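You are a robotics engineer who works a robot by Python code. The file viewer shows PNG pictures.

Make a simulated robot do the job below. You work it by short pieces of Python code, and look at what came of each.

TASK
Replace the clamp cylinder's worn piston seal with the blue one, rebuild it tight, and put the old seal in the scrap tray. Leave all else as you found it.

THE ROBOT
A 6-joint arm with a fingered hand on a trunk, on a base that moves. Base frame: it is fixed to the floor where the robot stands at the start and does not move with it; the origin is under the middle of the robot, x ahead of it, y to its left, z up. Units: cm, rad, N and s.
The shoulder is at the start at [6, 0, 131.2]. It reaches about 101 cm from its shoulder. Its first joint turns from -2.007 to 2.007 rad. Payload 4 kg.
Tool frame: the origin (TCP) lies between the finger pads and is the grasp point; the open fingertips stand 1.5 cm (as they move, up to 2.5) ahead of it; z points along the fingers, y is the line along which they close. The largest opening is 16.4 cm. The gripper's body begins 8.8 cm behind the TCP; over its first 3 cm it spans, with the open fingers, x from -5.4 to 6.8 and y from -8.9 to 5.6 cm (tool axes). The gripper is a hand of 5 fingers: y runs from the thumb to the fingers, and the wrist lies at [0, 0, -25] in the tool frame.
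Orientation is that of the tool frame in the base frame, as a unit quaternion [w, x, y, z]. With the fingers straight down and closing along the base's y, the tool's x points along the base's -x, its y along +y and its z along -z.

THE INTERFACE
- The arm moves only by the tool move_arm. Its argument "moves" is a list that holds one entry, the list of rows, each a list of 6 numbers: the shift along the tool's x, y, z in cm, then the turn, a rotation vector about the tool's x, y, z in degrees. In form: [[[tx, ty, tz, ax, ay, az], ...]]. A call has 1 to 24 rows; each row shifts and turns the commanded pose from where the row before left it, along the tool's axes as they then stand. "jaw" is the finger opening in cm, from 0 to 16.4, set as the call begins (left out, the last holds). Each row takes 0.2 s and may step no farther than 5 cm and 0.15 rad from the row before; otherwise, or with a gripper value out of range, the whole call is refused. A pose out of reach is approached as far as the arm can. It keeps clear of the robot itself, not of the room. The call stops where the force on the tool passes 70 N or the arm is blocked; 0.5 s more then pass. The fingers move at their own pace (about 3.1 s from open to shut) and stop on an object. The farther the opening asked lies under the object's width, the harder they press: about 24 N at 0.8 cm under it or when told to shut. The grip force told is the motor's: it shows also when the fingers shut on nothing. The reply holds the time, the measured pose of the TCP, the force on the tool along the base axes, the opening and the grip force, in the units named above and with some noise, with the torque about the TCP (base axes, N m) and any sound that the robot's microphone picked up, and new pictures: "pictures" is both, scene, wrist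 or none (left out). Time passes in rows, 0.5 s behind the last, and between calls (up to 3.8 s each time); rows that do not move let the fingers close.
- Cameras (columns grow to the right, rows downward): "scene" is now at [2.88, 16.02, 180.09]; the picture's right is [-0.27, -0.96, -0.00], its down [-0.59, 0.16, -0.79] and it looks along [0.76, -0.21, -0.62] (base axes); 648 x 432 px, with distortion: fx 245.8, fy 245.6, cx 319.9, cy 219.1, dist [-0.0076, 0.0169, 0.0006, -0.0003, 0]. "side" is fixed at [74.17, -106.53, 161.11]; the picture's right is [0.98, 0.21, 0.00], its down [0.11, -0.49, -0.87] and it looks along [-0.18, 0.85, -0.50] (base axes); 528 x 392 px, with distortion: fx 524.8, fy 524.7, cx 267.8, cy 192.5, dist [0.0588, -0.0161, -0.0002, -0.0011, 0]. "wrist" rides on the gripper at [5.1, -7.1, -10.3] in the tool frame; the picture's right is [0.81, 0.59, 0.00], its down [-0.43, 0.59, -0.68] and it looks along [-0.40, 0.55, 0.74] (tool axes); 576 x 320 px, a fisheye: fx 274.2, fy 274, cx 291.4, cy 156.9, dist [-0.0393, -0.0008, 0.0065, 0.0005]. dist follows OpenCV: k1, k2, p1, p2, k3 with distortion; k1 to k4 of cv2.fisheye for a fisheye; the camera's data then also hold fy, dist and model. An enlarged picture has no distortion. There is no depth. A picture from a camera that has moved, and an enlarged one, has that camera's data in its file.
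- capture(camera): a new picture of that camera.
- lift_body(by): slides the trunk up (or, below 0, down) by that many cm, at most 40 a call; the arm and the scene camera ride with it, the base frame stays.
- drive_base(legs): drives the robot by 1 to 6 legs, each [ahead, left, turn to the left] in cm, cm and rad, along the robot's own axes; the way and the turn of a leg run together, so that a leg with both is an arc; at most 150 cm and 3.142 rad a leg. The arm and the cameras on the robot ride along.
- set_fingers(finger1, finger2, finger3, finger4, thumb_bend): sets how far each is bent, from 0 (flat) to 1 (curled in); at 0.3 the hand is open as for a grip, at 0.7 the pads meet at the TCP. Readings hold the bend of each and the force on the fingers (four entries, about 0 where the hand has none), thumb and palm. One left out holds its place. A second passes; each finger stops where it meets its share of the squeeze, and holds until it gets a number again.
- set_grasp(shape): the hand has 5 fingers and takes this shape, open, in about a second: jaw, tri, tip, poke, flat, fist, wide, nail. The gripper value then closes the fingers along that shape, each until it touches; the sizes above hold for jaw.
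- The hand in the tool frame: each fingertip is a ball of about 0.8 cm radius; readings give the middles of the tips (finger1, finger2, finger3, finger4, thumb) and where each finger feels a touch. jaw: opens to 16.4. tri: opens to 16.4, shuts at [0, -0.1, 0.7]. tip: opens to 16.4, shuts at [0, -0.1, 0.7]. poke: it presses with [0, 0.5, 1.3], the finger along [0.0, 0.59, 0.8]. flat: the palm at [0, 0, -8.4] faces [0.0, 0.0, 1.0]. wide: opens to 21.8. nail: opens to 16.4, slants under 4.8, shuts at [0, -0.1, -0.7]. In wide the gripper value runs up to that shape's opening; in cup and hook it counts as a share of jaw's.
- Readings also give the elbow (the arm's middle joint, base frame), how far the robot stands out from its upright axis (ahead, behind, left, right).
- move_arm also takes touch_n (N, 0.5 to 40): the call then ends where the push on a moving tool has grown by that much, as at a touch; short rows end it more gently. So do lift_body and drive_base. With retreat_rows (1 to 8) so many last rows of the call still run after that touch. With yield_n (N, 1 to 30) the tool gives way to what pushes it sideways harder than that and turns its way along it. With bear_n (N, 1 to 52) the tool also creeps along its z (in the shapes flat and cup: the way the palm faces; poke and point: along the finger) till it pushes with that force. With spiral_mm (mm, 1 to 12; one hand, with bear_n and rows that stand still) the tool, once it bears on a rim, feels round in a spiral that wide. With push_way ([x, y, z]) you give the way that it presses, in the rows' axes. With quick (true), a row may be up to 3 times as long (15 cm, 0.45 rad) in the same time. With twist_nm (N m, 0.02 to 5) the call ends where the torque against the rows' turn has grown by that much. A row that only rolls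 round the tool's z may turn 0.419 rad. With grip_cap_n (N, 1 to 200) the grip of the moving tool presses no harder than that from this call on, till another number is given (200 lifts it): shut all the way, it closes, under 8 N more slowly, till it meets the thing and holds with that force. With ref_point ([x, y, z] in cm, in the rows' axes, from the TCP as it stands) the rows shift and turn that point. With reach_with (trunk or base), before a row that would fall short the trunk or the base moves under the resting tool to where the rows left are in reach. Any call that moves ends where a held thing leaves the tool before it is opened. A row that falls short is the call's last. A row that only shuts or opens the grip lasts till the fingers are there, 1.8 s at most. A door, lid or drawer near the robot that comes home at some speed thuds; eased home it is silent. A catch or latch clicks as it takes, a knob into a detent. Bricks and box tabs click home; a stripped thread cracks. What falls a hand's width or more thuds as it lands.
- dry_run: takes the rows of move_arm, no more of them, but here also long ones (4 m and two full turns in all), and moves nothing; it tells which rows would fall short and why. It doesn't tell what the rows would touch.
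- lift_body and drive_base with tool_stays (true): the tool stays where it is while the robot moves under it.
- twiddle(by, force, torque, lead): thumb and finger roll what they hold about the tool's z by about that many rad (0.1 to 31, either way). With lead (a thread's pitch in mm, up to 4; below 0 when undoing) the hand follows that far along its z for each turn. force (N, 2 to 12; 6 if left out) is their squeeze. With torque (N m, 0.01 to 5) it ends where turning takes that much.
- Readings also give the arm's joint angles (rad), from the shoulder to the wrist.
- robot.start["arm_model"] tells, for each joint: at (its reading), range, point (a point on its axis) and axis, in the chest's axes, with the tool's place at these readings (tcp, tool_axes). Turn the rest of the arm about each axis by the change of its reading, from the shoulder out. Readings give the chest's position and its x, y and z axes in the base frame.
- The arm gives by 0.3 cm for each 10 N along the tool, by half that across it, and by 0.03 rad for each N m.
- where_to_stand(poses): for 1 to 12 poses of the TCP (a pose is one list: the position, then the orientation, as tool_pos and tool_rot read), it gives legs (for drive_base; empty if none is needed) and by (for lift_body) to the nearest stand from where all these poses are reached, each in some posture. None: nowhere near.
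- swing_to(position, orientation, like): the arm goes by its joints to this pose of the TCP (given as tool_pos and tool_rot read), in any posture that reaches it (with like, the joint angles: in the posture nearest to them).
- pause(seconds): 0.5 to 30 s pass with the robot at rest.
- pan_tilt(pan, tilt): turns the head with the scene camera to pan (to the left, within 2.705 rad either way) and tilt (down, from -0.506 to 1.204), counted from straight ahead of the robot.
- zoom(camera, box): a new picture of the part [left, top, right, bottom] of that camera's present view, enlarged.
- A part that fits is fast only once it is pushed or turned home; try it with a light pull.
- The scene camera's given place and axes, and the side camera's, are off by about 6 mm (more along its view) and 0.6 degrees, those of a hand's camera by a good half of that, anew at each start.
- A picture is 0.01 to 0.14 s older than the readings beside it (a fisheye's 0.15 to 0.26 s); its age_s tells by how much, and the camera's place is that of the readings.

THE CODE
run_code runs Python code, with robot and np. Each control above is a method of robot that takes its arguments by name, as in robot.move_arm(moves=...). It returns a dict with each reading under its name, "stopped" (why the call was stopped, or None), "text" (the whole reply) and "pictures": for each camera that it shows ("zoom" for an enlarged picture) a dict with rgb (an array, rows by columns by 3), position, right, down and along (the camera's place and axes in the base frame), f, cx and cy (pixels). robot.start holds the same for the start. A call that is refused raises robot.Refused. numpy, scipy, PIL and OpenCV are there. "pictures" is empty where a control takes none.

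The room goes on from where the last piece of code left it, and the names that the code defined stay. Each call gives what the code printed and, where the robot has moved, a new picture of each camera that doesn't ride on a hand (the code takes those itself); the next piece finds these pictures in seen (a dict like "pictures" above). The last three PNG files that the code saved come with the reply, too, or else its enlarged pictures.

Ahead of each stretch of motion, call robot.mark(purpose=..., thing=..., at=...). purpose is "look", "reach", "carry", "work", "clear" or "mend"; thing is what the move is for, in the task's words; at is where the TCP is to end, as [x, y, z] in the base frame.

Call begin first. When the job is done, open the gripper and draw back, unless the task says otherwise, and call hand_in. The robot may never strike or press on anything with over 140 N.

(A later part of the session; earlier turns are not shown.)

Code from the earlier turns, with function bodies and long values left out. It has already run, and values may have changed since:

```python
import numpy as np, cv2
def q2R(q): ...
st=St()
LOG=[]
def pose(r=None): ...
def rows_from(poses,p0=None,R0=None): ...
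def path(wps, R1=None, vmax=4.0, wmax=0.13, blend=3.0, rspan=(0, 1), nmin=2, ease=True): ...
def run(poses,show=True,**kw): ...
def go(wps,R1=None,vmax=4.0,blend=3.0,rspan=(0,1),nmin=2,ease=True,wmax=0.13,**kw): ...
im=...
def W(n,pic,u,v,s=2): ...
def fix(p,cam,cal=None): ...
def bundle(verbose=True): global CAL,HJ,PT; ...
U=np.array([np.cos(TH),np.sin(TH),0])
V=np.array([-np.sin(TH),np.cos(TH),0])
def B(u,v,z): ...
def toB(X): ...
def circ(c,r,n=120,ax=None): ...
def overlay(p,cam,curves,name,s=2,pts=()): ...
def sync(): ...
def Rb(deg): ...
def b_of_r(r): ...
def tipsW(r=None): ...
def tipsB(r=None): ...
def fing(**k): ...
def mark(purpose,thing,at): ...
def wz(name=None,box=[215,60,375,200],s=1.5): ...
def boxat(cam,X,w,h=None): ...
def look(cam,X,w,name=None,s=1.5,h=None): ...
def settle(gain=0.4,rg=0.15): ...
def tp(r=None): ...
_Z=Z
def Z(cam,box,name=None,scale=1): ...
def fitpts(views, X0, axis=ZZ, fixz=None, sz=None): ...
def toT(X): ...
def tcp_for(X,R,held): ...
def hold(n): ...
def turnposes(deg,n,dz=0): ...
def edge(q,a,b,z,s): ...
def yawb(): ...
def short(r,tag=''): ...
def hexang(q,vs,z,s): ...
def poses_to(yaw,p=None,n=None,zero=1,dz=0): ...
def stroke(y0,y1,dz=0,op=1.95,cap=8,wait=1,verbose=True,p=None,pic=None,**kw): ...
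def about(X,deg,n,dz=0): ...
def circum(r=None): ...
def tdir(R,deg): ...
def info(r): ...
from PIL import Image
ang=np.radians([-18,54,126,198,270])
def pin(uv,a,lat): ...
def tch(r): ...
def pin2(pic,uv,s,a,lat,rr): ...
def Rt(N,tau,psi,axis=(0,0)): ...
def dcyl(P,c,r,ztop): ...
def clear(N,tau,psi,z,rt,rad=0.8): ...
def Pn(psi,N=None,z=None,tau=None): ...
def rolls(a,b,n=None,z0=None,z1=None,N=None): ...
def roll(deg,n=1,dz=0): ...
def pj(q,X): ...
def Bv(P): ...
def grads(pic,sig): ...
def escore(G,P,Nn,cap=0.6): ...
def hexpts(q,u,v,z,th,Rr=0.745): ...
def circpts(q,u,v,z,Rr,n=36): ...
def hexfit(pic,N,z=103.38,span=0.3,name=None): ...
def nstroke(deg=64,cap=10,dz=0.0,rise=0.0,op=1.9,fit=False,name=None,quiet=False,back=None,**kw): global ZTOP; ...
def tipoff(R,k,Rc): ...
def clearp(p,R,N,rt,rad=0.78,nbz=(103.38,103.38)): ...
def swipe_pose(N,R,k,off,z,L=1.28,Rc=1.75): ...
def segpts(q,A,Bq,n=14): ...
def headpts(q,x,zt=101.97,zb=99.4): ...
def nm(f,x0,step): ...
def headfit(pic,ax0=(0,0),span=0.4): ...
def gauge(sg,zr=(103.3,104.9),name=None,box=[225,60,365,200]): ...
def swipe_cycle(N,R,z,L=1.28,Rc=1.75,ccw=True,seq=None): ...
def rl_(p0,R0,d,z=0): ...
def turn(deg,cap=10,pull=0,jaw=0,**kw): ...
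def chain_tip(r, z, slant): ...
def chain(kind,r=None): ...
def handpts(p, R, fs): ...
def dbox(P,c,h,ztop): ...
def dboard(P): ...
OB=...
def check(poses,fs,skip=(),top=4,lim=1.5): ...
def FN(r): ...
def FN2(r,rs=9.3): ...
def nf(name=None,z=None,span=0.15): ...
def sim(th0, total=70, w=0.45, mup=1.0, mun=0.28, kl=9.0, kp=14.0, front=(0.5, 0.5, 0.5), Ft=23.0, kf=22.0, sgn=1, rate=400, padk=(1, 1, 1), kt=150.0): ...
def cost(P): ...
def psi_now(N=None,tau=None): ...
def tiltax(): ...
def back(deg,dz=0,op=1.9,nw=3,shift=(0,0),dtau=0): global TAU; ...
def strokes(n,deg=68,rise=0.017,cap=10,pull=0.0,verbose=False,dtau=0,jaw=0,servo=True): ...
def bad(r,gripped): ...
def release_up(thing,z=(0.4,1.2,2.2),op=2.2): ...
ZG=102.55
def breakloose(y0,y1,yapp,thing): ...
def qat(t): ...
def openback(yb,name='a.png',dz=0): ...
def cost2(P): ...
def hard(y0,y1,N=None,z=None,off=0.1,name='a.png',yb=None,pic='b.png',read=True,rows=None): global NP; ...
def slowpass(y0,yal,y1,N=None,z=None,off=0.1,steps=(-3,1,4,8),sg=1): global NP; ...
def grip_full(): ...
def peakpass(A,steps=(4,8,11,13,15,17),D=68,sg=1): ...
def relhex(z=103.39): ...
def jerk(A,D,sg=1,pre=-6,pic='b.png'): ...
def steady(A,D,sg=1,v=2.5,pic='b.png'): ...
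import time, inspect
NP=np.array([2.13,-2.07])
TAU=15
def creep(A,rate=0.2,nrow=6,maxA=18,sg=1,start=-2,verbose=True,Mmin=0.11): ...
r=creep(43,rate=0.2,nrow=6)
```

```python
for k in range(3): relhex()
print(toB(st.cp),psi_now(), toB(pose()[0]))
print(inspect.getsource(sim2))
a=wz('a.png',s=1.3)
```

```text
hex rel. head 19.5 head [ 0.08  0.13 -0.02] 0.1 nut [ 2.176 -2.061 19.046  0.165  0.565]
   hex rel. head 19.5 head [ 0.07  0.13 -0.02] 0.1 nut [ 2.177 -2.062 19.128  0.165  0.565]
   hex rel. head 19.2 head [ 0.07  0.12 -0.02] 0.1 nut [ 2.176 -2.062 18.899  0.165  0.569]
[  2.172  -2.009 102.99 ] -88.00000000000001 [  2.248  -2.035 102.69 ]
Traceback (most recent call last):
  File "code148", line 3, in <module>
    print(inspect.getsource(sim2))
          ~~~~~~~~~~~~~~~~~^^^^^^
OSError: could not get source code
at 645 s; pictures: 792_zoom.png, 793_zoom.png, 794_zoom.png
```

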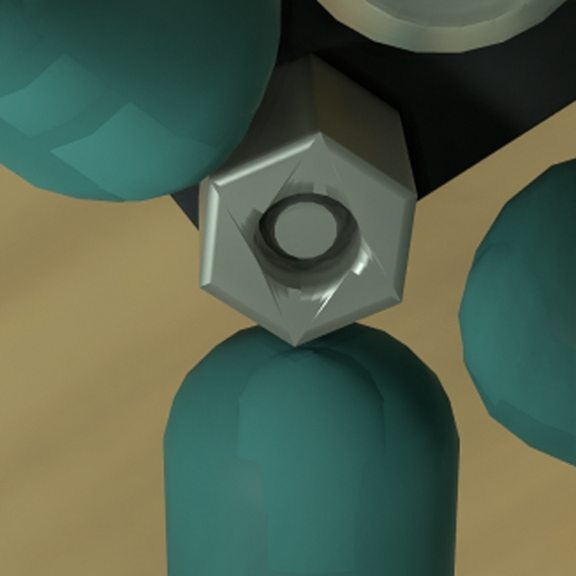

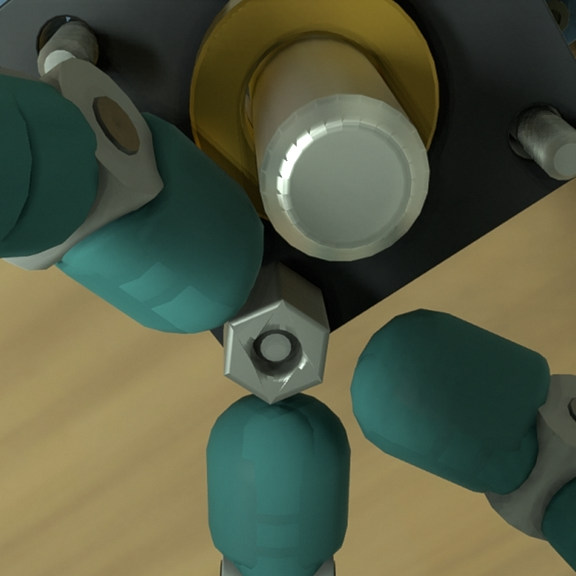

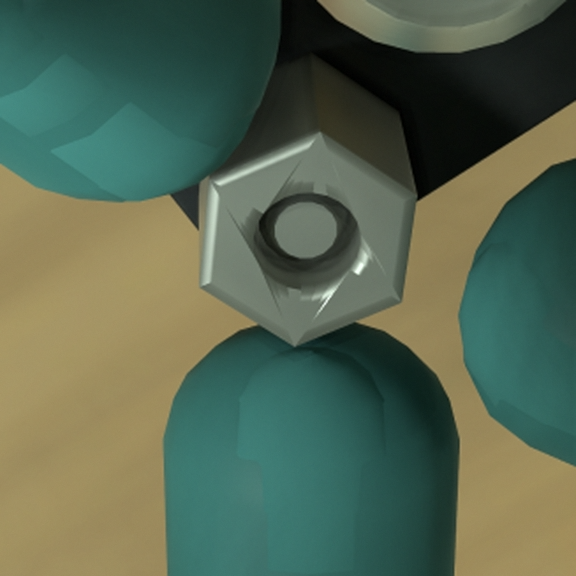

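```python
def psi_of(l,N=(1,-1),tau=15):
    R0=Rt(np.array(N),tau,-110); M=R0.T@q2R(l['tool_rot']); return -110-np.degrees(np.arctan2(M[1,0],M[0,0]))
for l in LOG[-70:]:
    p=toB(np.array(l['tool_pos'])); f=np.array(l['force']); m=np.array(l['moment'])
    ft=np.array(l['fingertips'])
    rl=[(ft[k]@np.array([np.cos(ang[k]),np.sin(ang[k]),0]),ft[k]@np.array([-np.sin(ang[k]),np.cos(ang[k]),0])) for k in (1,2,4)]
    print(f"{l['time_s']:6.1f} psi{psi_of(l):6.1f} B{p.round(2)} F({f@U:4.1f},{f@V:4.1f},{f[2]:4.1f}) Mz{m[2]:5.2f} g{l['grasp_force']:4.1f} ff{[l['finger forces'][i] for i in (1,2,4)]} rl{np.round(rl,2).tolist()}")
```

```text
2.17  -2.16 102.57] F(-0.4,-0.0, 0.3) Mz-0.02 g 0.0 ff[0.0, 0.1, 0.0] rl[[1.83, -0.04], [1.74, 0.01], [1.82, 0.02]]
 565.5 psi -91.8 B[  2.11  -2.05 102.61] F( 0.1,-0.4, 0.6) Mz-0.02 g 0.1 ff[0.0, 0.1, 0.0] rl[[1.83, -0.04], [1.74, 0.01], [1.82, 0.02]]
 567.2 psi -25.7 B[  2.32  -2.07 102.52] F( 0.1,-1.6, 2.6) Mz-0.11 g24.3 ff[13.7, 15.3, 24.6] rl[[1.11, 0.31], [1.25, 0.35], [1.22, -0.06]]
 569.4 psi -97.1 B[  2.21  -2.11 102.49] F(-0.6,-1.9, 0.9) Mz 0.03 g 0.1 ff[0.1, 0.0, 2.0] rl[[1.9, -0.0], [1.74, 0.02], [1.78, 0.01]]
 570.3 psi -88.9 B[  2.26  -1.98 102.62] F(-0.0, 0.4, 0.2) Mz-0.02 g 0.0 ff[0.0, 0.1, 0.1] rl[[1.9, -0.0], [1.74, 0.02], [1.78, 0.01]]
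 572.4 psi -25.9 B[  2.13  -1.83 102.64] F(-3.3,-2.2, 5.9) Mz-0.10 g24.0 ff[13.4, 12.7, 25.2] rl[[0.92, 0.09], [1.34, 0.28], [1.28, -0.03]]
 574.5 psi -94.0 B[  2.28  -1.89 102.55] F(-0.3,-0.1, 0.7) Mz 0.00 g 0.0 ff[0.0, 0.0, 0.0] rl[[1.78, 0.11], [1.87, 0.04], [1.74, -0.01]]
 575.9 psi -93.8 B[  2.24  -2.02 102.48] F(-0.4, 0.5, 0.4) Mz-0.05 g 0.1 ff[0.1, 0.0, 0.1] rl[[1.78, 0.11], [1.87, 0.04], [1.88, 0.01]]
 577.7 psi -25.9 B[  2.32  -2.14 102.53] F( 1.0,-1.0, 0.4) Mz-0.06 g22.5 ff[11.8, 11.8, 18.2] rl[[1.14, 0.31], [1.04, 0.37], [1.19, -0.01]]
 580.1 psi -94.3 B[  2.21  -2.11 102.4 ] F(-0.2,-1.0,-0.8) Mz 0.03 g 0.1 ff[0.0, 0.0, 1.1] rl[[1.76, 0.02], [1.8, 0.04], [1.82, -0.01]]
 580.9 psi -89.9 B[  2.19  -1.88 102.61] F(-0.8,-0.3,-0.5) Mz 0.00 g 0.1 ff[0.0, 0.1, 0.1] rl[[1.76, 0.02], [1.79, -0.05], [1.82, -0.01]]
 582.6 psi -52.5 B[  2.19  -1.86 102.62] F(-1.5,-0.7, 0.3) Mz-0.06 g19.1 ff[9.0, 8.8, 14.7] rl[[1.18, 0.13], [1.24, 0.15], [1.31, 0.04]]
 583.3 psi -48.5 B[  2.23  -1.89 102.61] F(-0.4,-0.8, 0.0) Mz-0.05 g23.8 ff[11.8, 11.8, 19.5] rl[[1.18, 0.13], [1.24, 0.15], [1.19, 0.01]]
 583.8 psi -46.0 B[  2.22  -1.9  102.61] F( 0.7,-0.5, 0.1) Mz-0.16 g23.7 ff[12.8, 12.6, 20.3] rl[[1.18, 0.13], [1.24, 0.15], [1.19, 0.01]]
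 584.3 psi -41.5 B[  2.18  -1.9  102.64] F(-1.3,-1.5, 0.8) Mz-0.19 g24.4 ff[12.0, 15.0, 23.8] rl[[1.11, 0.24], [1.26, 0.07], [1.19, 0.01]]
 584.9 psi -37.9 B[  2.13  -1.9  102.71] F(-0.8,-2.0,-0.5) Mz-0.18 g24.0 ff[13.8, 13.2, 22.7] rl[[1.19, 0.11], [1.26, 0.07], [1.19, 0.01]]
 585.7 psi -32.7 B[  2.08  -1.91 102.69] F(-3.1,-2.6, 0.3) Mz-0.10 g23.7 ff[12.0, 9.3, 23.3] rl[[1.15, -0.19], [1.17, -0.59], [1.19, 0.01]]
 586.6 psi -25.5 B[  2.26  -1.91 102.57] F(-2.8,-1.6, 0.8) Mz-0.09 g24.4 ff[12.9, 13.0, 25.4] rl[[1.09, -0.1], [1.18, -0.6], [1.19, 0.01]]
 588.7 psi -89.8 B[  2.26  -1.88 102.59] F( 0.5,-0.3,-0.9) Mz 0.00 g 0.0 ff[0.0, 0.0, 0.0] rl[[1.75, 0.0], [1.73, 0.03], [1.77, 0.0]]
 589.4 psi -89.7 B[  2.19  -1.93 102.55] F( 0.6, 0.6, 0.4) Mz 0.00 g 0.0 ff[0.0, 0.0, 0.0] rl[[1.75, 0.0], [1.73, 0.03], [1.77, 0.0]]
 590.7 psi -89.7 B[  2.17  -1.9  102.51] F(-0.7, 0.9, 0.1) Mz-0.01 g23.6 ff[10.5, 15.8, 21.8] rl[[1.13, 0.01], [1.39, 0.03], [1.42, 0.05]]
 592.0 psi -50.4 B[  2.2   -1.94 102.52] F( 1.8, 0.7, 0.0) Mz-0.13 g24.3 ff[14.2, 13.9, 19.0] rl[[1.16, 0.22], [1.25, 0.3], [1.21, -0.04]]
 592.6 psi -46.6 B[  2.21  -1.96 102.53] F( 1.9,-0.6, 0.0) Mz-0.16 g24.1 ff[13.9, 13.7, 20.3] rl[[1.2, 0.29], [1.14, 0.22], [1.21, -0.04]]
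 593.0 psi -43.8 B[  2.17  -1.97 102.54] F( 2.5,-0.3, 0.6) Mz-0.20 g23.8 ff[14.8, 14.5, 21.2] rl[[1.2, 0.29], [1.14, 0.22], [1.21, -0.04]]
 593.5 psi -40.8 B[  2.21  -1.97 102.54] F( 2.8,-1.8, 0.3) Mz-0.21 g24.4 ff[16.9, 14.7, 22.7] rl[[1.2, 0.29], [1.29, 0.14], [1.33, 0.05]]
 594.4 psi -34.6 B[  2.2   -1.98 102.56] F( 1.8,-2.6,-0.1) Mz-0.23 g24.0 ff[19.9, 13.0, 22.8] rl[[1.2, 0.29], [1.13, 0.06], [1.33, 0.05]]
 595.3 psi -24.6 B[  2.2   -2.1  102.65] F( 1.4,-0.6, 0.3) Mz-0.07 g24.0 ff[20.2, 10.2, 25.2] rl[[1.18, 0.16], [0.98, -0.01], [1.39, -0.02]]
 597.4 psi -94.7 B[  2.26  -2.05 102.61] F( 0.4,-0.1,-0.2) Mz 0.00 g 0.0 ff[0.0, 0.0, 0.0] rl[[1.84, 0.04], [1.78, 0.07], [1.88, 0.01]]
 598.5 psi -94.7 B[  2.31  -2.01 102.61] F( 0.4,-0.4, 0.8) Mz-0.01 g16.8 ff[6.3, 10.0, 12.3] rl[[1.15, -0.07], [1.34, 0.02], [1.41, -0.02]]
 599.0 psi -94.8 B[  2.3  -2.  102.6] F( 1.5,-0.4, 0.3) Mz-0.02 g17.3 ff[7.2, 11.4, 13.7] rl[[1.15, -0.07], [1.34, 0.02], [1.41, -0.02]]
 599.5 psi -94.8 B[  2.3  -2.  102.6] F( 0.7, 0.7, 1.3) Mz 0.00 g17.5 ff[7.2, 11.3, 13.7] rl[[1.15, -0.07], [1.34, 0.02], [1.41, -0.02]]
 600.0 psi -94.8 B[  2.3  -2.  102.6] F(-0.1,-0.2,-0.1) Mz 0.01 g17.3 ff[7.3, 11.3, 13.7] rl[[1.15, -0.07], [1.34, 0.02], [1.41, -0.02]]
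 601.3 psi -48.4 B[  2.32  -1.95 102.58] F( 2.0, 0.1,-0.5) Mz-0.08 g24.1 ff[12.9, 11.9, 17.3] rl[[1.14, 0.23], [1.15, 0.27], [1.29, -0.07]]
 602.0 psi -44.6 B[  2.32  -1.94 102.58] F( 1.2, 1.1,-0.6) Mz-0.18 g24.0 ff[14.0, 12.5, 19.7] rl[[1.14, 0.23], [1.15, 0.27], [1.29, -0.07]]
 602.6 psi -40.5 B[  2.22  -1.95 102.5 ] F( 1.7, 0.9, 0.4) Mz-0.20 g24.4 ff[15.4, 13.9, 20.9] rl[[1.24, 0.34], [1.25, 0.12], [1.29, -0.07]]
 603.3 psi -37.6 B[  2.23  -1.95 102.5 ] F( 2.5,-0.5, 1.0) Mz-0.20 g23.9 ff[17.1, 13.0, 22.7] rl[[1.16, 0.32], [1.25, 0.12], [1.29, -0.07]]
 604.0 psi -36.0 B[  2.25  -1.96 102.5 ] F( 2.5,-1.6, 0.8) Mz-0.21 g24.2 ff[18.8, 13.1, 23.1] rl[[1.14, 0.25], [1.25, 0.12], [1.29, -0.07]]
 604.7 psi -33.8 B[  2.21  -2.   102.54] F( 2.4,-1.6, 0.1) Mz-0.18 g24.1 ff[21.0, 10.1, 23.5] rl[[1.22, 0.17], [1.04, -0.13], [1.33, -0.05]]
 605.4 psi -31.6 B[  2.26  -2.   102.53] F( 2.2,-1.4, 0.5) Mz-0.13 g23.9 ff[21.7, 8.6, 24.3] rl[[1.22, 0.17], [1.04, -0.13], [1.33, -0.05]]
 607.5 psi -92.1 B[  2.24  -1.94 102.5 ] F( 0.1,-0.4, 0.1) Mz 0.00 g 0.1 ff[0.1, 0.1, 0.0] rl[[1.73, 0.07], [1.83, -0.09], [1.73, 0.05]]
 609.0 psi -91.7 B[  2.21  -1.96 102.52] F(-0.1, 0.6,-0.3) Mz 0.00 g19.4 ff[7.3, 13.6, 17.2] rl[[1.15, 0.03], [1.34, 0.05], [1.31, 0.03]]
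 610.1 psi -86.1 B[  2.19  -1.92 102.52] F( 0.1, 1.1,-0.4) Mz-0.03 g24.0 ff[9.5, 16.5, 21.7] rl[[1.18, 0.11], [1.44, 0.14], [1.31, 0.03]]
 611.6 psi -26.0 B[  2.5   -2.05 102.65] F( 2.4,-2.6, 0.4) Mz-0.11 g23.6 ff[18.2, 11.1, 20.2] rl[[1.21, 0.46], [1.06, 0.43], [1.16, -0.01]]
 613.7 psi -92.2 B[  2.41  -1.85 102.72] F( 0.0,-0.4,-0.1) Mz 0.01 g 0.0 ff[0.0, 0.1, 0.0] rl[[1.84, 0.06], [1.73, 0.0], [1.77, 0.0]]
 615.0 psi -91.9 B[  2.38  -1.88 102.69] F(-0.7, 0.9, 0.0) Mz-0.03 g24.6 ff[10.2, 14.8, 21.0] rl[[1.16, 0.07], [1.4, -0.05], [1.34, -0.03]]
 616.1 psi -85.9 B[  2.35  -1.88 102.71] F(-0.4, 1.5, 0.7) Mz-0.01 g23.8 ff[11.0, 14.4, 21.6] rl[[1.16, 0.06], [1.34, 0.09], [1.34, -0.03]]
 618.0 psi -38.0 B[  2.22  -2.05 102.69] F( 2.1,-1.3, 0.1) Mz-0.21 g24.1 ff[15.7, 14.0, 20.4] rl[[1.16, 0.34], [1.15, 0.45], [1.34, -0.03]]
 628.0 psi -37.6 B[  2.44  -2.22 102.85] F( 0.1,-3.8, 7.1) Mz-0.01 g23.7 ff[0.0, 12.8, 25.2] rl[[0.33, -0.97], [1.36, -0.11], [0.87, 0.0]]
 630.4 psi -37.6 B[  2.43  -2.38 103.1 ] F(-0.3, 0.3,-0.3) Mz-0.01 g 0.0 ff[0.0, 0.1, 0.0] rl[[1.93, 0.07], [1.81, -0.06], [1.75, -0.02]]
 631.5 psi -92.1 B[  2.17  -1.88 102.49] F( 0.6, 1.2, 0.2) Mz 0.01 g 0.1 ff[0.0, 0.0, 0.0] rl[[1.89, 0.06], [1.81, -0.06], [1.75, -0.02]]
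 632.8 psi -91.9 B[  2.17  -1.91 102.44] F( 0.1, 0.3, 0.3) Mz-0.02 g24.2 ff[10.8, 15.4, 20.1] rl[[1.13, 0.03], [1.36, 0.03], [1.38, 0.01]]
 635.9 psi -25.2 B[  2.35  -1.99 102.56] F( 2.0,-4.2,-0.1) Mz-0.14 g23.3 ff[19.5, 11.6, 22.6] rl[[1.34, 0.35], [1.08, -0.04], [1.38, 0.01]]
 638.0 psi -92.0 B[  2.38  -1.87 102.48] F(-0.7,-0.2,-0.2) Mz 0.01 g 0.0 ff[0.1, 0.0, 0.0] rl[[1.85, 0.02], [1.74, -0.05], [1.78, -0.04]]
 638.7 psi -88.1 B[  2.43  -1.95 102.45] F(-0.1,-0.1, 0.1) Mz-0.01 g 0.1 ff[0.0, 0.0, 0.0] rl[[1.85, 0.02], [1.74, -0.05], [1.78, -0.04]]
 639.8 psi -88.2 B[  2.34  -1.93 102.56] F(-0.1, 2.8, 4.8) Mz 0.02 g19.1 ff[3.4, 6.3, 9.3] rl[[0.97, -0.05], [1.36, 0.07], [1.19, 0.02]]
 641.6 psi -47.4 B[  2.28  -1.95 102.75] F(-2.2, 0.7, 3.1) Mz-0.17 g24.0 ff[6.0, 22.2, 28.0] rl[[0.68, 0.02], [1.52, 0.56], [0.98, 0.03]]
 642.6 psi -47.2 B[  2.17  -2.01 102.99] F(-2.5, 2.2, 7.4) Mz-0.03 g23.0 ff[0.0, 0.0, 0.0] rl[[0.53, -0.38], [0.69, -0.08], [0.35, 0.0]]
 645.4 psi -89.7 B[  2.25  -2.03 102.69] F( 0.2, 0.5, 0.8) Mz 0.02 g 0.1 ff[0.0, 0.1, 0.1] rl[[1.9, -0.01], [1.71, -0.04], [1.73, -0.01]]
at 645 s; pictures: none, as the robot has not moved
```

```python
sync(); st.cp=st.cp+(-0.04*U-0.06*V+[0,0,0.06])
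NP=np.array([2.15,-2.06]); ZG=102.63
def creep(A,rate=0.4,nrow=4,maxA=14,sg=1,start=1,verbose=True,Mmin=0.14):
    p0,R0=st.cp.copy(),st.cR.copy()
    r=run(hold(1),jaw=0,grip_cap_n=200,show=False)
    if abs(r['force'][2])>2.8 or np.hypot(*r['force'][:2])>3.2: short(r,'!! grip'); tch(r); return r
    rows=[1,3,6]+list(np.linspace(6,A+start,4)[1:]); x=A+start
    r=run([rl_(p0,R0,sg*y) for y in rows],show=False); short(r,'wound'); tch(r)
    low=0
    while x<A+maxA:
        ff=r['finger forces']; f=np.array(r['force'])
        if r['stopped'] or np.hypot(f[0],f[1])>4.3 or abs(f[2])>2.8 or min(ff[1],ff[2])<10.5 or low>=2: break
        r=run([rl_(p0,R0,sg*(x+rate*(k+1))) for k in range(nrow)],show=False); x+=rate*nrow
        if verbose: short(r,f'{x-A:.1f}')
        low=low+1 if -sg*r['moment'][2]<Mmin else 0
    tch(r); return r
mark('work','hex nut',B(*NP,ZG))
r=run([Pn(-86)],show=False); short(r); tch(r)
r=creep(45)
wz('b.png',s=1)
print(psi_now())
h=openback(-86)
```

```text
t=645.9 B=[  2.23  -1.95 102.69] F=[-0.4, -0.2, 0.6] Mz=0.03 w=2.02 g=0.0 ff=[0.1, 0.1, 0.0] 
wound t=649.1 B=[  2.3   -2.09 102.6 ] F=[1.6, -2.0, -0.5] Mz=-0.16 w=0.86 g=24.1 ff=[12.7, 14.1, 17.9] 
      |2: F12.7 r1.29 l0.30 z-0.85 (in0.53 lat-0.29 dn0.49) |3: F14.1 r1.24 l0.37 z-0.78 (in0.49 lat-0.41 dn0.82) |5: F17.9 r1.17 l0.00 z-0.74 (in0.40 lat0.01 dn0.24)
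2.6 t=650.3 B=[  2.29  -2.09 102.61] F=[2.0, -0.8, 0.0] Mz=-0.16 w=0.86 g=24.4 ff=[15.1, 13.9, 21.2] 
4.2 t=651.6 B=[  2.26  -2.11 102.63] F=[2.9, -1.4, 0.8] Mz=-0.23 w=0.86 g=24.4 ff=[18.4, 13.1, 23.1] 
5.8 t=652.9 B=[  2.29  -2.09 102.64] F=[2.4, -1.5, 0.2] Mz=-0.19 w=0.85 g=24.0 ff=[19.1, 12.4, 23.8] 
7.4 t=654.2 B=[  2.26  -2.11 102.75] F=[1.3, -2.3, 3.5] Mz=-0.17 w=0.8 g=24.3 ff=[13.6, 15.9, 17.1] 
      |2: F13.6 r1.04 l-1.00 z-0.94 (in0.43 lat0.33 dn0.59) |3: F15.9 r1.24 l-0.22 z-0.68 (in0.61 lat0.20 dn0.57) |5: F17.1 r1.17 l0.00 z-0.74 (in0.45 lat-0.20 dn0.33)
-33.599999999999994
 t=656.3 B=[  2.21  -1.91 102.75] F=[0.0, 0.6, 0.1] Mz=-0.03 w=2.01 g=0.0 ff=[0.1, 0.0, 0.0] 
    nut [ 2.191 -2.024 23.544  0.17   0.575]
at 656 s; pictures: scene, side, b.png, a.png
```

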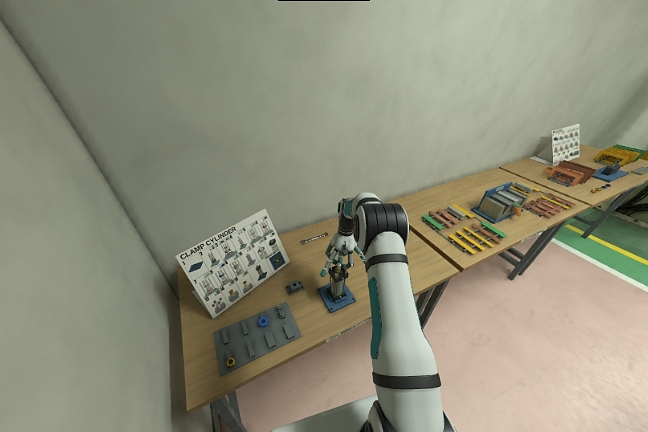

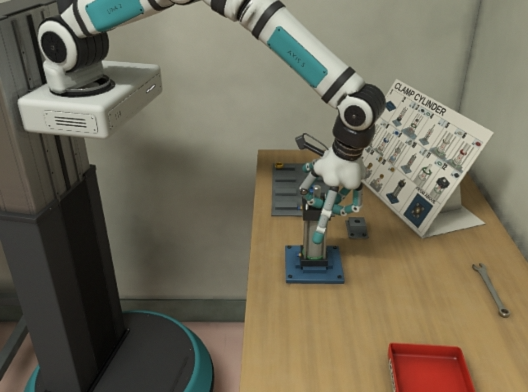

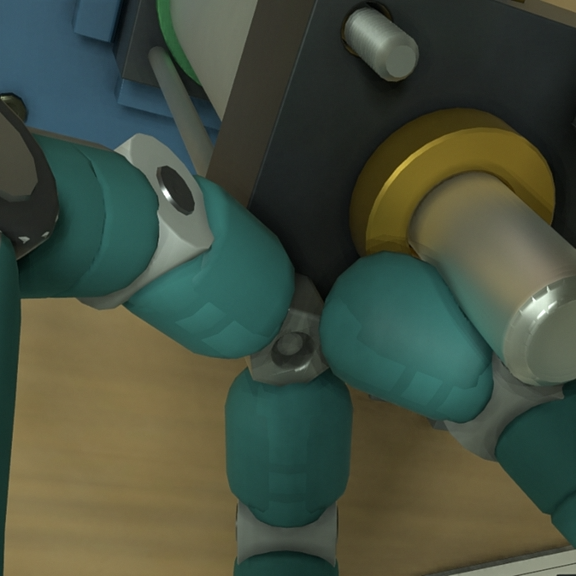

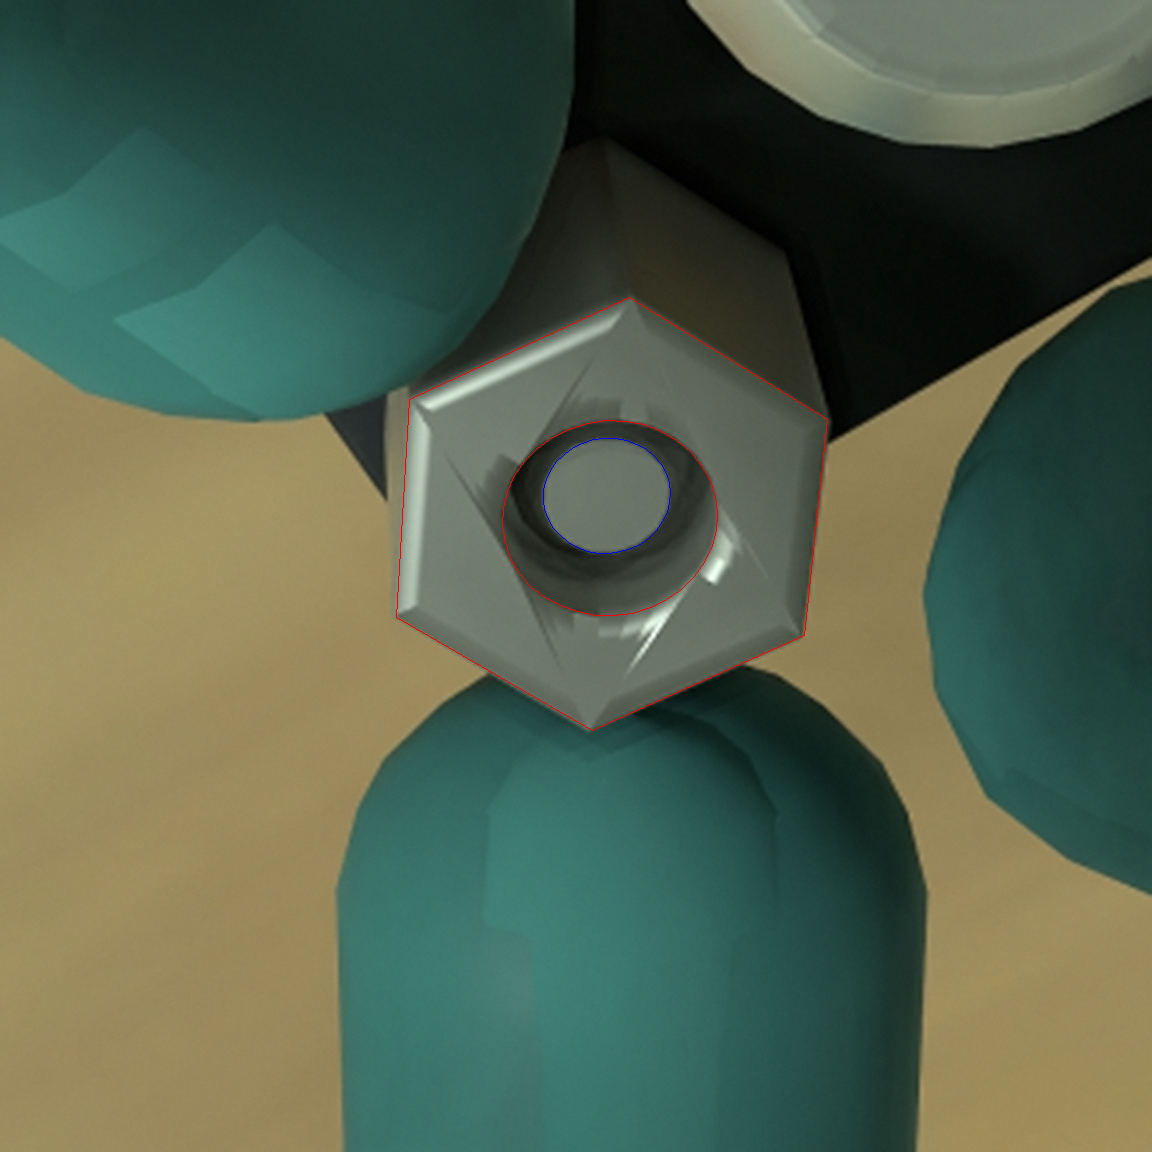

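```python
NP=np.array([2.13,-2.04]); ZG=102.58
r=run([Pn(-81)],show=False); short(r); tch(r)
r=creep(44.5,rate=1.0,nrow=3,maxA=12.4,start=4)
wz('b.png',s=1)
print(psi_now())
h=openback(-90)
```

```text
t=657.0 B=[  2.18  -1.92 102.71] F=[0.7, -0.9, -0.5] Mz=-0.01 w=2.01 g=0.0 ff=[0.1, 0.0, 0.0] 
wound t=660.4 B=[  2.25  -1.94 102.74] F=[2.1, 0.2, -0.6] Mz=-0.18 w=0.82 g=24.3 ff=[13.1, 14.2, 20.2] 
      |2: F13.1 r1.21 l0.39 z-0.72 (in0.57 lat-0.34 dn0.50) |3: F14.2 r1.33 l0.28 z-0.82 (in0.63 lat-0.30 dn0.80) |5: F20.2 r1.19 l-0.03 z-0.71 (in0.44 lat-0.28 dn0.53)
7.0 t=661.3 B=[  2.22  -1.94 102.74] F=[1.8, -2.0, -0.2] Mz=-0.19 w=0.84 g=24.3 ff=[14.2, 13.6, 22.6] 
10.0 t=662.4 B=[  2.21  -1.97 102.74] F=[2.7, -2.9, 2.0] Mz=-0.19 w=0.82 g=23.9 ff=[15.9, 13.5, 23.4] 
13.0 t=663.4 B=[  2.23  -2.03 102.57] F=[1.0, -2.1, -0.3] Mz=-0.24 w=0.81 g=23.5 ff=[17.8, 11.5, 24.2] 
      |2: F17.8 r1.31 l0.20 z-0.67 (in0.42 lat-0.18 dn0.13) |3: F11.5 r1.17 l-0.09 z-0.79 (in0.57 lat-0.18 dn0.54) |5: F24.2 r1.16 l-0.03 z-0.83 (in0.49 lat-0.16 dn0.74)
-23.499999999999986
 t=665.5 B=[  2.24  -2.   102.44] F=[-0.8, 0.5, -0.2] Mz=0.04 w=1.99 g=0.0 ff=[0.0, 0.0, 0.0] 
    nut [  2.18   -2.051 -26.513   0.17    0.542]
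at 666 s; pictures: scene, side, b.png, a.png
```

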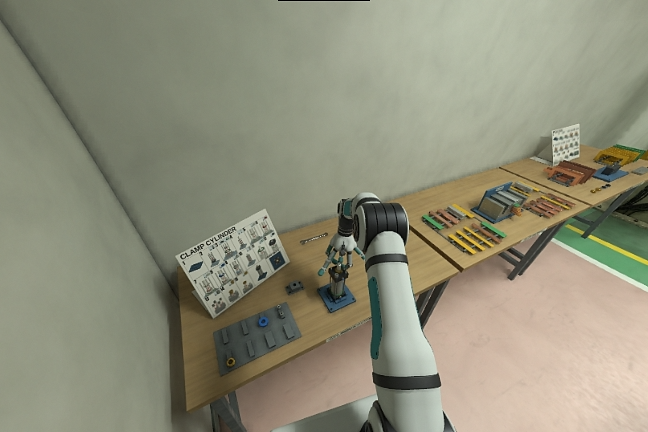

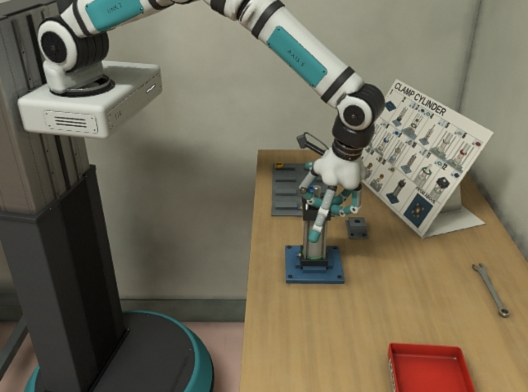

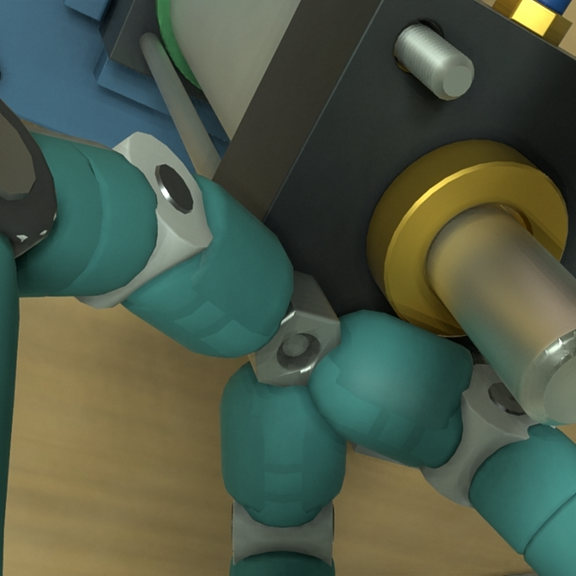

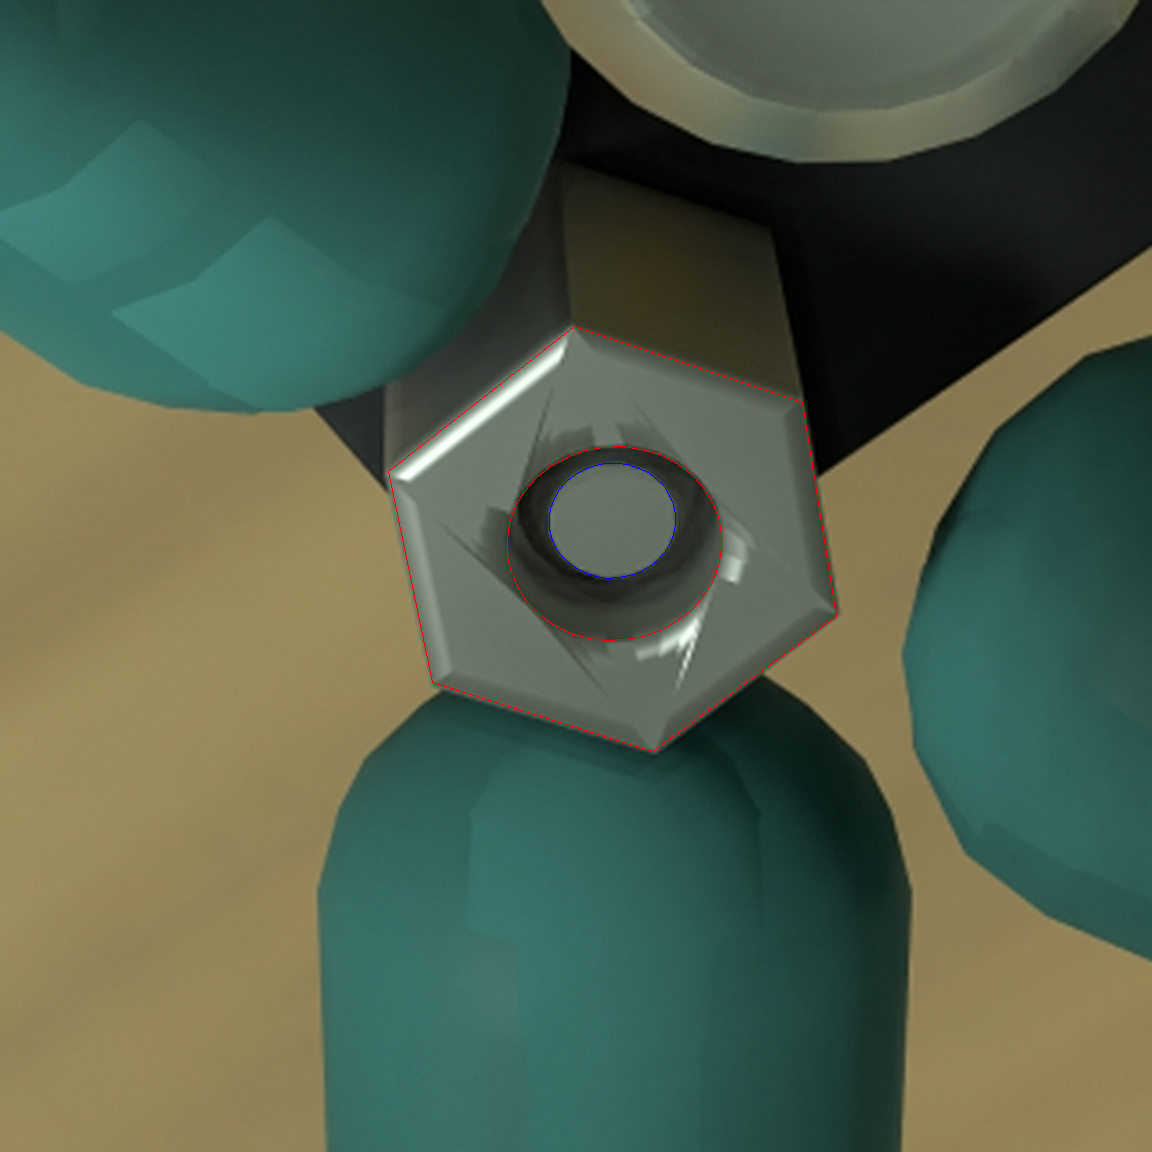

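```python
for tau in (15,18,21):
    print('tau',tau)
    for ps in (-110,-104,-98,-24,-18,-12,-6):
        print('  ',ps,end=' ')
        check([Pn(ps,N=(2.18,-2.05),z=102.6,tau=tau)]*2,[FN(1.2),FN(1.7)],skip=('nut+1-1','stud+1-1'),top=3,lim=0.4)
```

```text
tau 15
   -110   clear: [('rod', -0.3, 'f5', 1), ('bush', 0.0, 'f5', 1), ('head', 0.25, 'f3', 0)]
   -104   clear: [('rod', 0.01, 'f5', 1), ('bush', 0.04, 'f5', 1), ('head', 0.24, 'f3', 0)]
   -98   clear: [('bush', 0.11, 'f5', 1), ('head', 0.24, 'f3', 0), ('rod', 0.28, 'f5', 1)]
   -24   clear: [('bush', 0.11, 'f2', 1), ('rod', 0.25, 'f2', 1)]
   -18   clear: [('rod', -0.03, 'f2', 1), ('bush', 0.05, 'f2', 1)]
   -12   clear: [('rod', -0.34, 'f2', 1), ('bush', 0.01, 'f2', 1)]
   -6   clear: [('rod', -0.67, 'f2', 0), ('bush', -0.01, 'f2', 1)]
tau 18
   -110   clear: [('rod', -0.26, 'f5', 1), ('bush', 0.09, 'f5', 1), ('head', 0.18, 'f3', 0)]
   -104   clear: [('rod', 0.05, 'f5', 1), ('bush', 0.12, 'f5', 1), ('head', 0.17, 'f3', 0)]
   -98   clear: [('head', 0.18, 'f3', 0), ('bush', 0.19, 'f5', 1), ('rod', 0.33, 'f5', 1)]
   -24   clear: [('bush', 0.19, 'f2', 1), ('rod', 0.29, 'f2', 1)]
   -18   clear: [('rod', 0.0, 'f2', 1), ('bush', 0.13, 'f2', 1)]
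   -12   clear: [('rod', -0.31, 'f2', 1), ('bush', 0.09, 'f2', 1), ('head', 0.39, 'f5', 0)]
   -6   clear: [('rod', -0.64, 'f2', 1), ('bush', 0.07, 'f2', 1), ('head', 0.37, 'f5', 0)]
tau 21
   -110   clear: [('rod', -0.21, 'f5', 1), ('head', 0.12, 'f3', 0), ('bush', 0.17, 'f5', 1)]
   -104   clear: [('rod', 0.09, 'f5', 1), ('head', 0.1, 'f3', 0), ('bush', 0.21, 'f5', 1)]
   -98   clear: [('head', 0.11, 'f3', 0), ('bush', 0.26, 'f5', 1), ('rod', 0.38, 'f5', 1)]
   -24   clear: [('bush', 0.27, 'f2', 1), ('rod', 0.34, 'f2', 1)]
   -18   clear: [('rod', 0.05, 'f2', 1), ('bush', 0.21, 'f2', 1), ('head', 0.39, 'f5', 0)]
   -12   clear: [('rod', -0.27, 'f2', 0), ('bush', 0.18, 'f2', 1), ('head', 0.36, 'f5', 0)]
   -6   clear: [('rod', -0.61, 'f2', 1), ('bush', 0.16, 'f2', 1), ('head', 0.33, 'f5', 0)]
at 666 s; pictures: none, as the robot has not moved
```

```python
def openback2(yb,name='a.png',pre=-5):
    p1,R1=st.cp.copy(),st.cR.copy(); Db=yb-psi_now(); m=int(np.ceil(abs(Db-pre)/23.9))
    r=run([rl_(p1,R1,pre)]+[rl_(p1,R1,pre)]+[rl_(p1,R1,pre+(Db-pre)*(k+1)/m) for k in range(m)],jaw=2.0,show=False); short(r); tch(r)
    return nf(name,span=0.225)
ZG=102.62
r=run([Pn(-69)],show=False); short(r); tch(r)
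r=creep(42.5,rate=1.2,nrow=3,maxA=11,start=4.5)
wz('b.png',s=1)
print(psi_now())
h=openback2(-99)
```

```text
t=666.3 B=[  2.29  -2.01 102.65] F=[0.4, 0.0, 0.5] Mz=-0.03 w=1.99 g=0.1 ff=[0.1, 0.0, 0.0] 
wound t=669.3 B=[  2.23  -2.06 102.54] F=[1.5, -2.7, -0.1] Mz=-0.21 w=0.93 g=24.0 ff=[13.2, 12.0, 19.1] 
      |2: F13.2 r1.27 l0.51 z-0.79 (in0.59 lat-0.31 dn0.40) |3: F12.0 r1.22 l0.50 z-0.76 (in0.60 lat-0.40 dn0.69) |5: F19.1 r1.13 l0.02 z-0.80 (in0.42 lat-0.36 dn0.66)
8.1 t=670.3 B=[  2.29  -2.01 102.6 ] F=[2.2, -1.7, -0.3] Mz=-0.2 w=0.89 g=23.7 ff=[16.6, 13.4, 23.1] 
11.7 t=671.4 B=[  2.27  -2.1  102.82] F=[2.6, -2.1, -0.6] Mz=-0.23 w=0.89 g=24.3 ff=[19.4, 11.2, 24.1] 
      |2: F19.4 r1.32 l0.17 z-0.69 (in0.41 lat-0.15 dn0.19) |3: F11.2 r1.13 l0.12 z-0.85 (in0.52 lat-0.28 dn0.57) |5: F24.1 r1.23 l-0.03 z-0.69 (in0.42 lat0.09 dn0.55)
-14.799999999999997
 t=673.1 B=[  2.07  -1.97 102.59] F=[0.1, 0.3, 0.6] Mz=0.03 w=1.92 g=0.1 ff=[0.0, 0.0, 0.4] 
      |5: F0.4 r1.85 l-0.04 z-0.67 (in0.18 lat0.61 dn0.60)
    nut [  2.248  -1.924 -26.365   0.19    0.541]
at 673 s; pictures: scene, side, b.png, a.png
```

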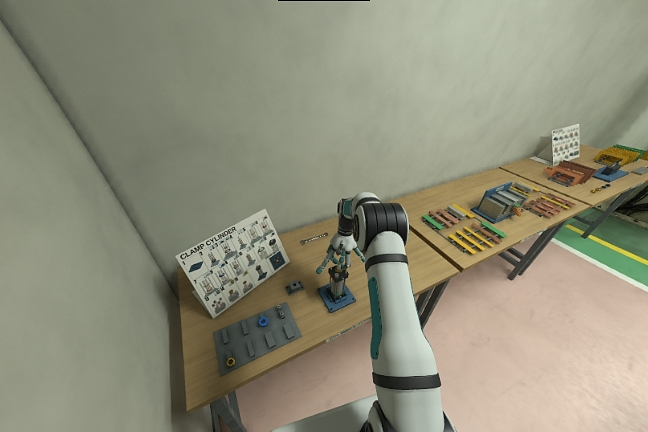

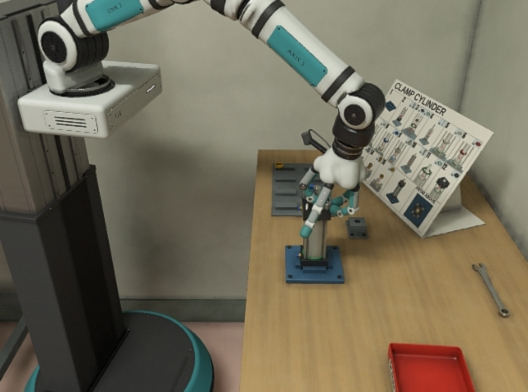

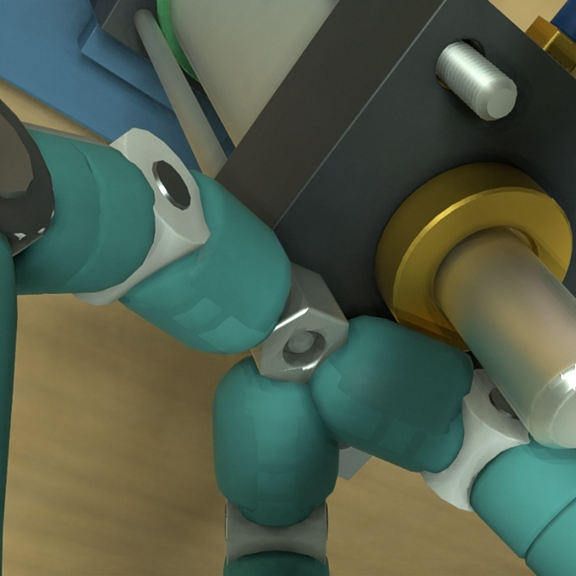

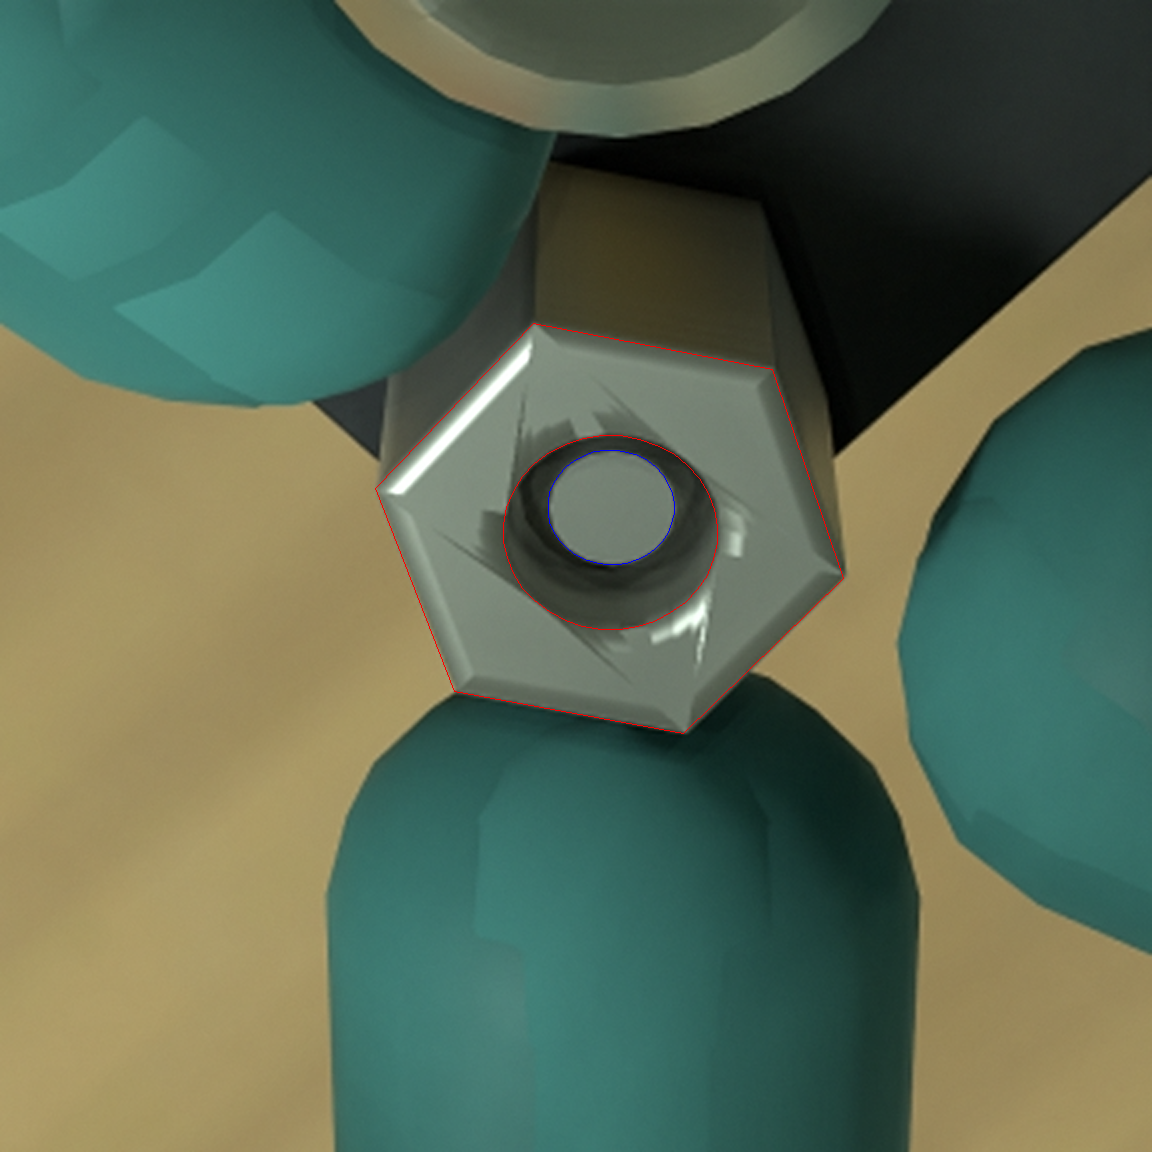

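```python
import glob,os
fs=sorted(glob.glob('*_zoom.png'),key=lambda s:int(s.split('_')[0]))[-8:]; print(fs)
im=Image.open(fs[-1]); print(im.info)
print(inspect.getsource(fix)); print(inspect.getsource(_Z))
```

```text
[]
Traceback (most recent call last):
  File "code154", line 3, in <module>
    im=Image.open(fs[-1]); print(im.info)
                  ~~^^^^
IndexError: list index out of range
at 673 s; pictures: none, as the robot has not moved
```

```python
cur=wz(None,s=1); print({k:(v if k!='rgb' else v.shape) for k,v in cur.items()})
l=LOG[-2]; print(l['time_s'])
def rebase(cur,l,rgb):
    p1,R1=pose(); p0,R0=pose(l); M=R0@R1.T; q=dict(cur); q['rgb']=rgb
    q['position']=p0+M@(np.array(cur['position'])-p1)
    for k in ('right','down','along'): q[k]=M@np.array(cur[k])
    return q
q=rebase(cur,l,np.array(Image.open('b.png').convert('RGB')))
print(hexfit(q,(2.2,-2.05),103.39,span=0.3,name='c.png'))
print(headfit(q))
relhex()
```

```text
{'position': array([ 60.99,  -8.07, 114.81]), 'right': array([ 0.55 ,  0.835, -0.003]), 'down': array([ 0.743, -0.488,  0.458]), 'along': array([ 0.381, -0.254, -0.889]), 'f': 907.8, 'cx': 274.0, 'cy': 388.1, 'age_s': 0.183, 'rgb': (576, 576, 3), 'cam': 'wrist', 's': 1}
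671.4
[  2.026  -1.74  -23.586   0.895   0.459]
(array([0.2  , 0.205, 0.018]), np.float64(0.09568309955116683))
   hex rel. head -27.6 head [ 0.11 -0.37  0.07] 0.1 nut [  2.248  -1.924 -26.361   0.19    0.542]
at 673 s; pictures: c.png
```

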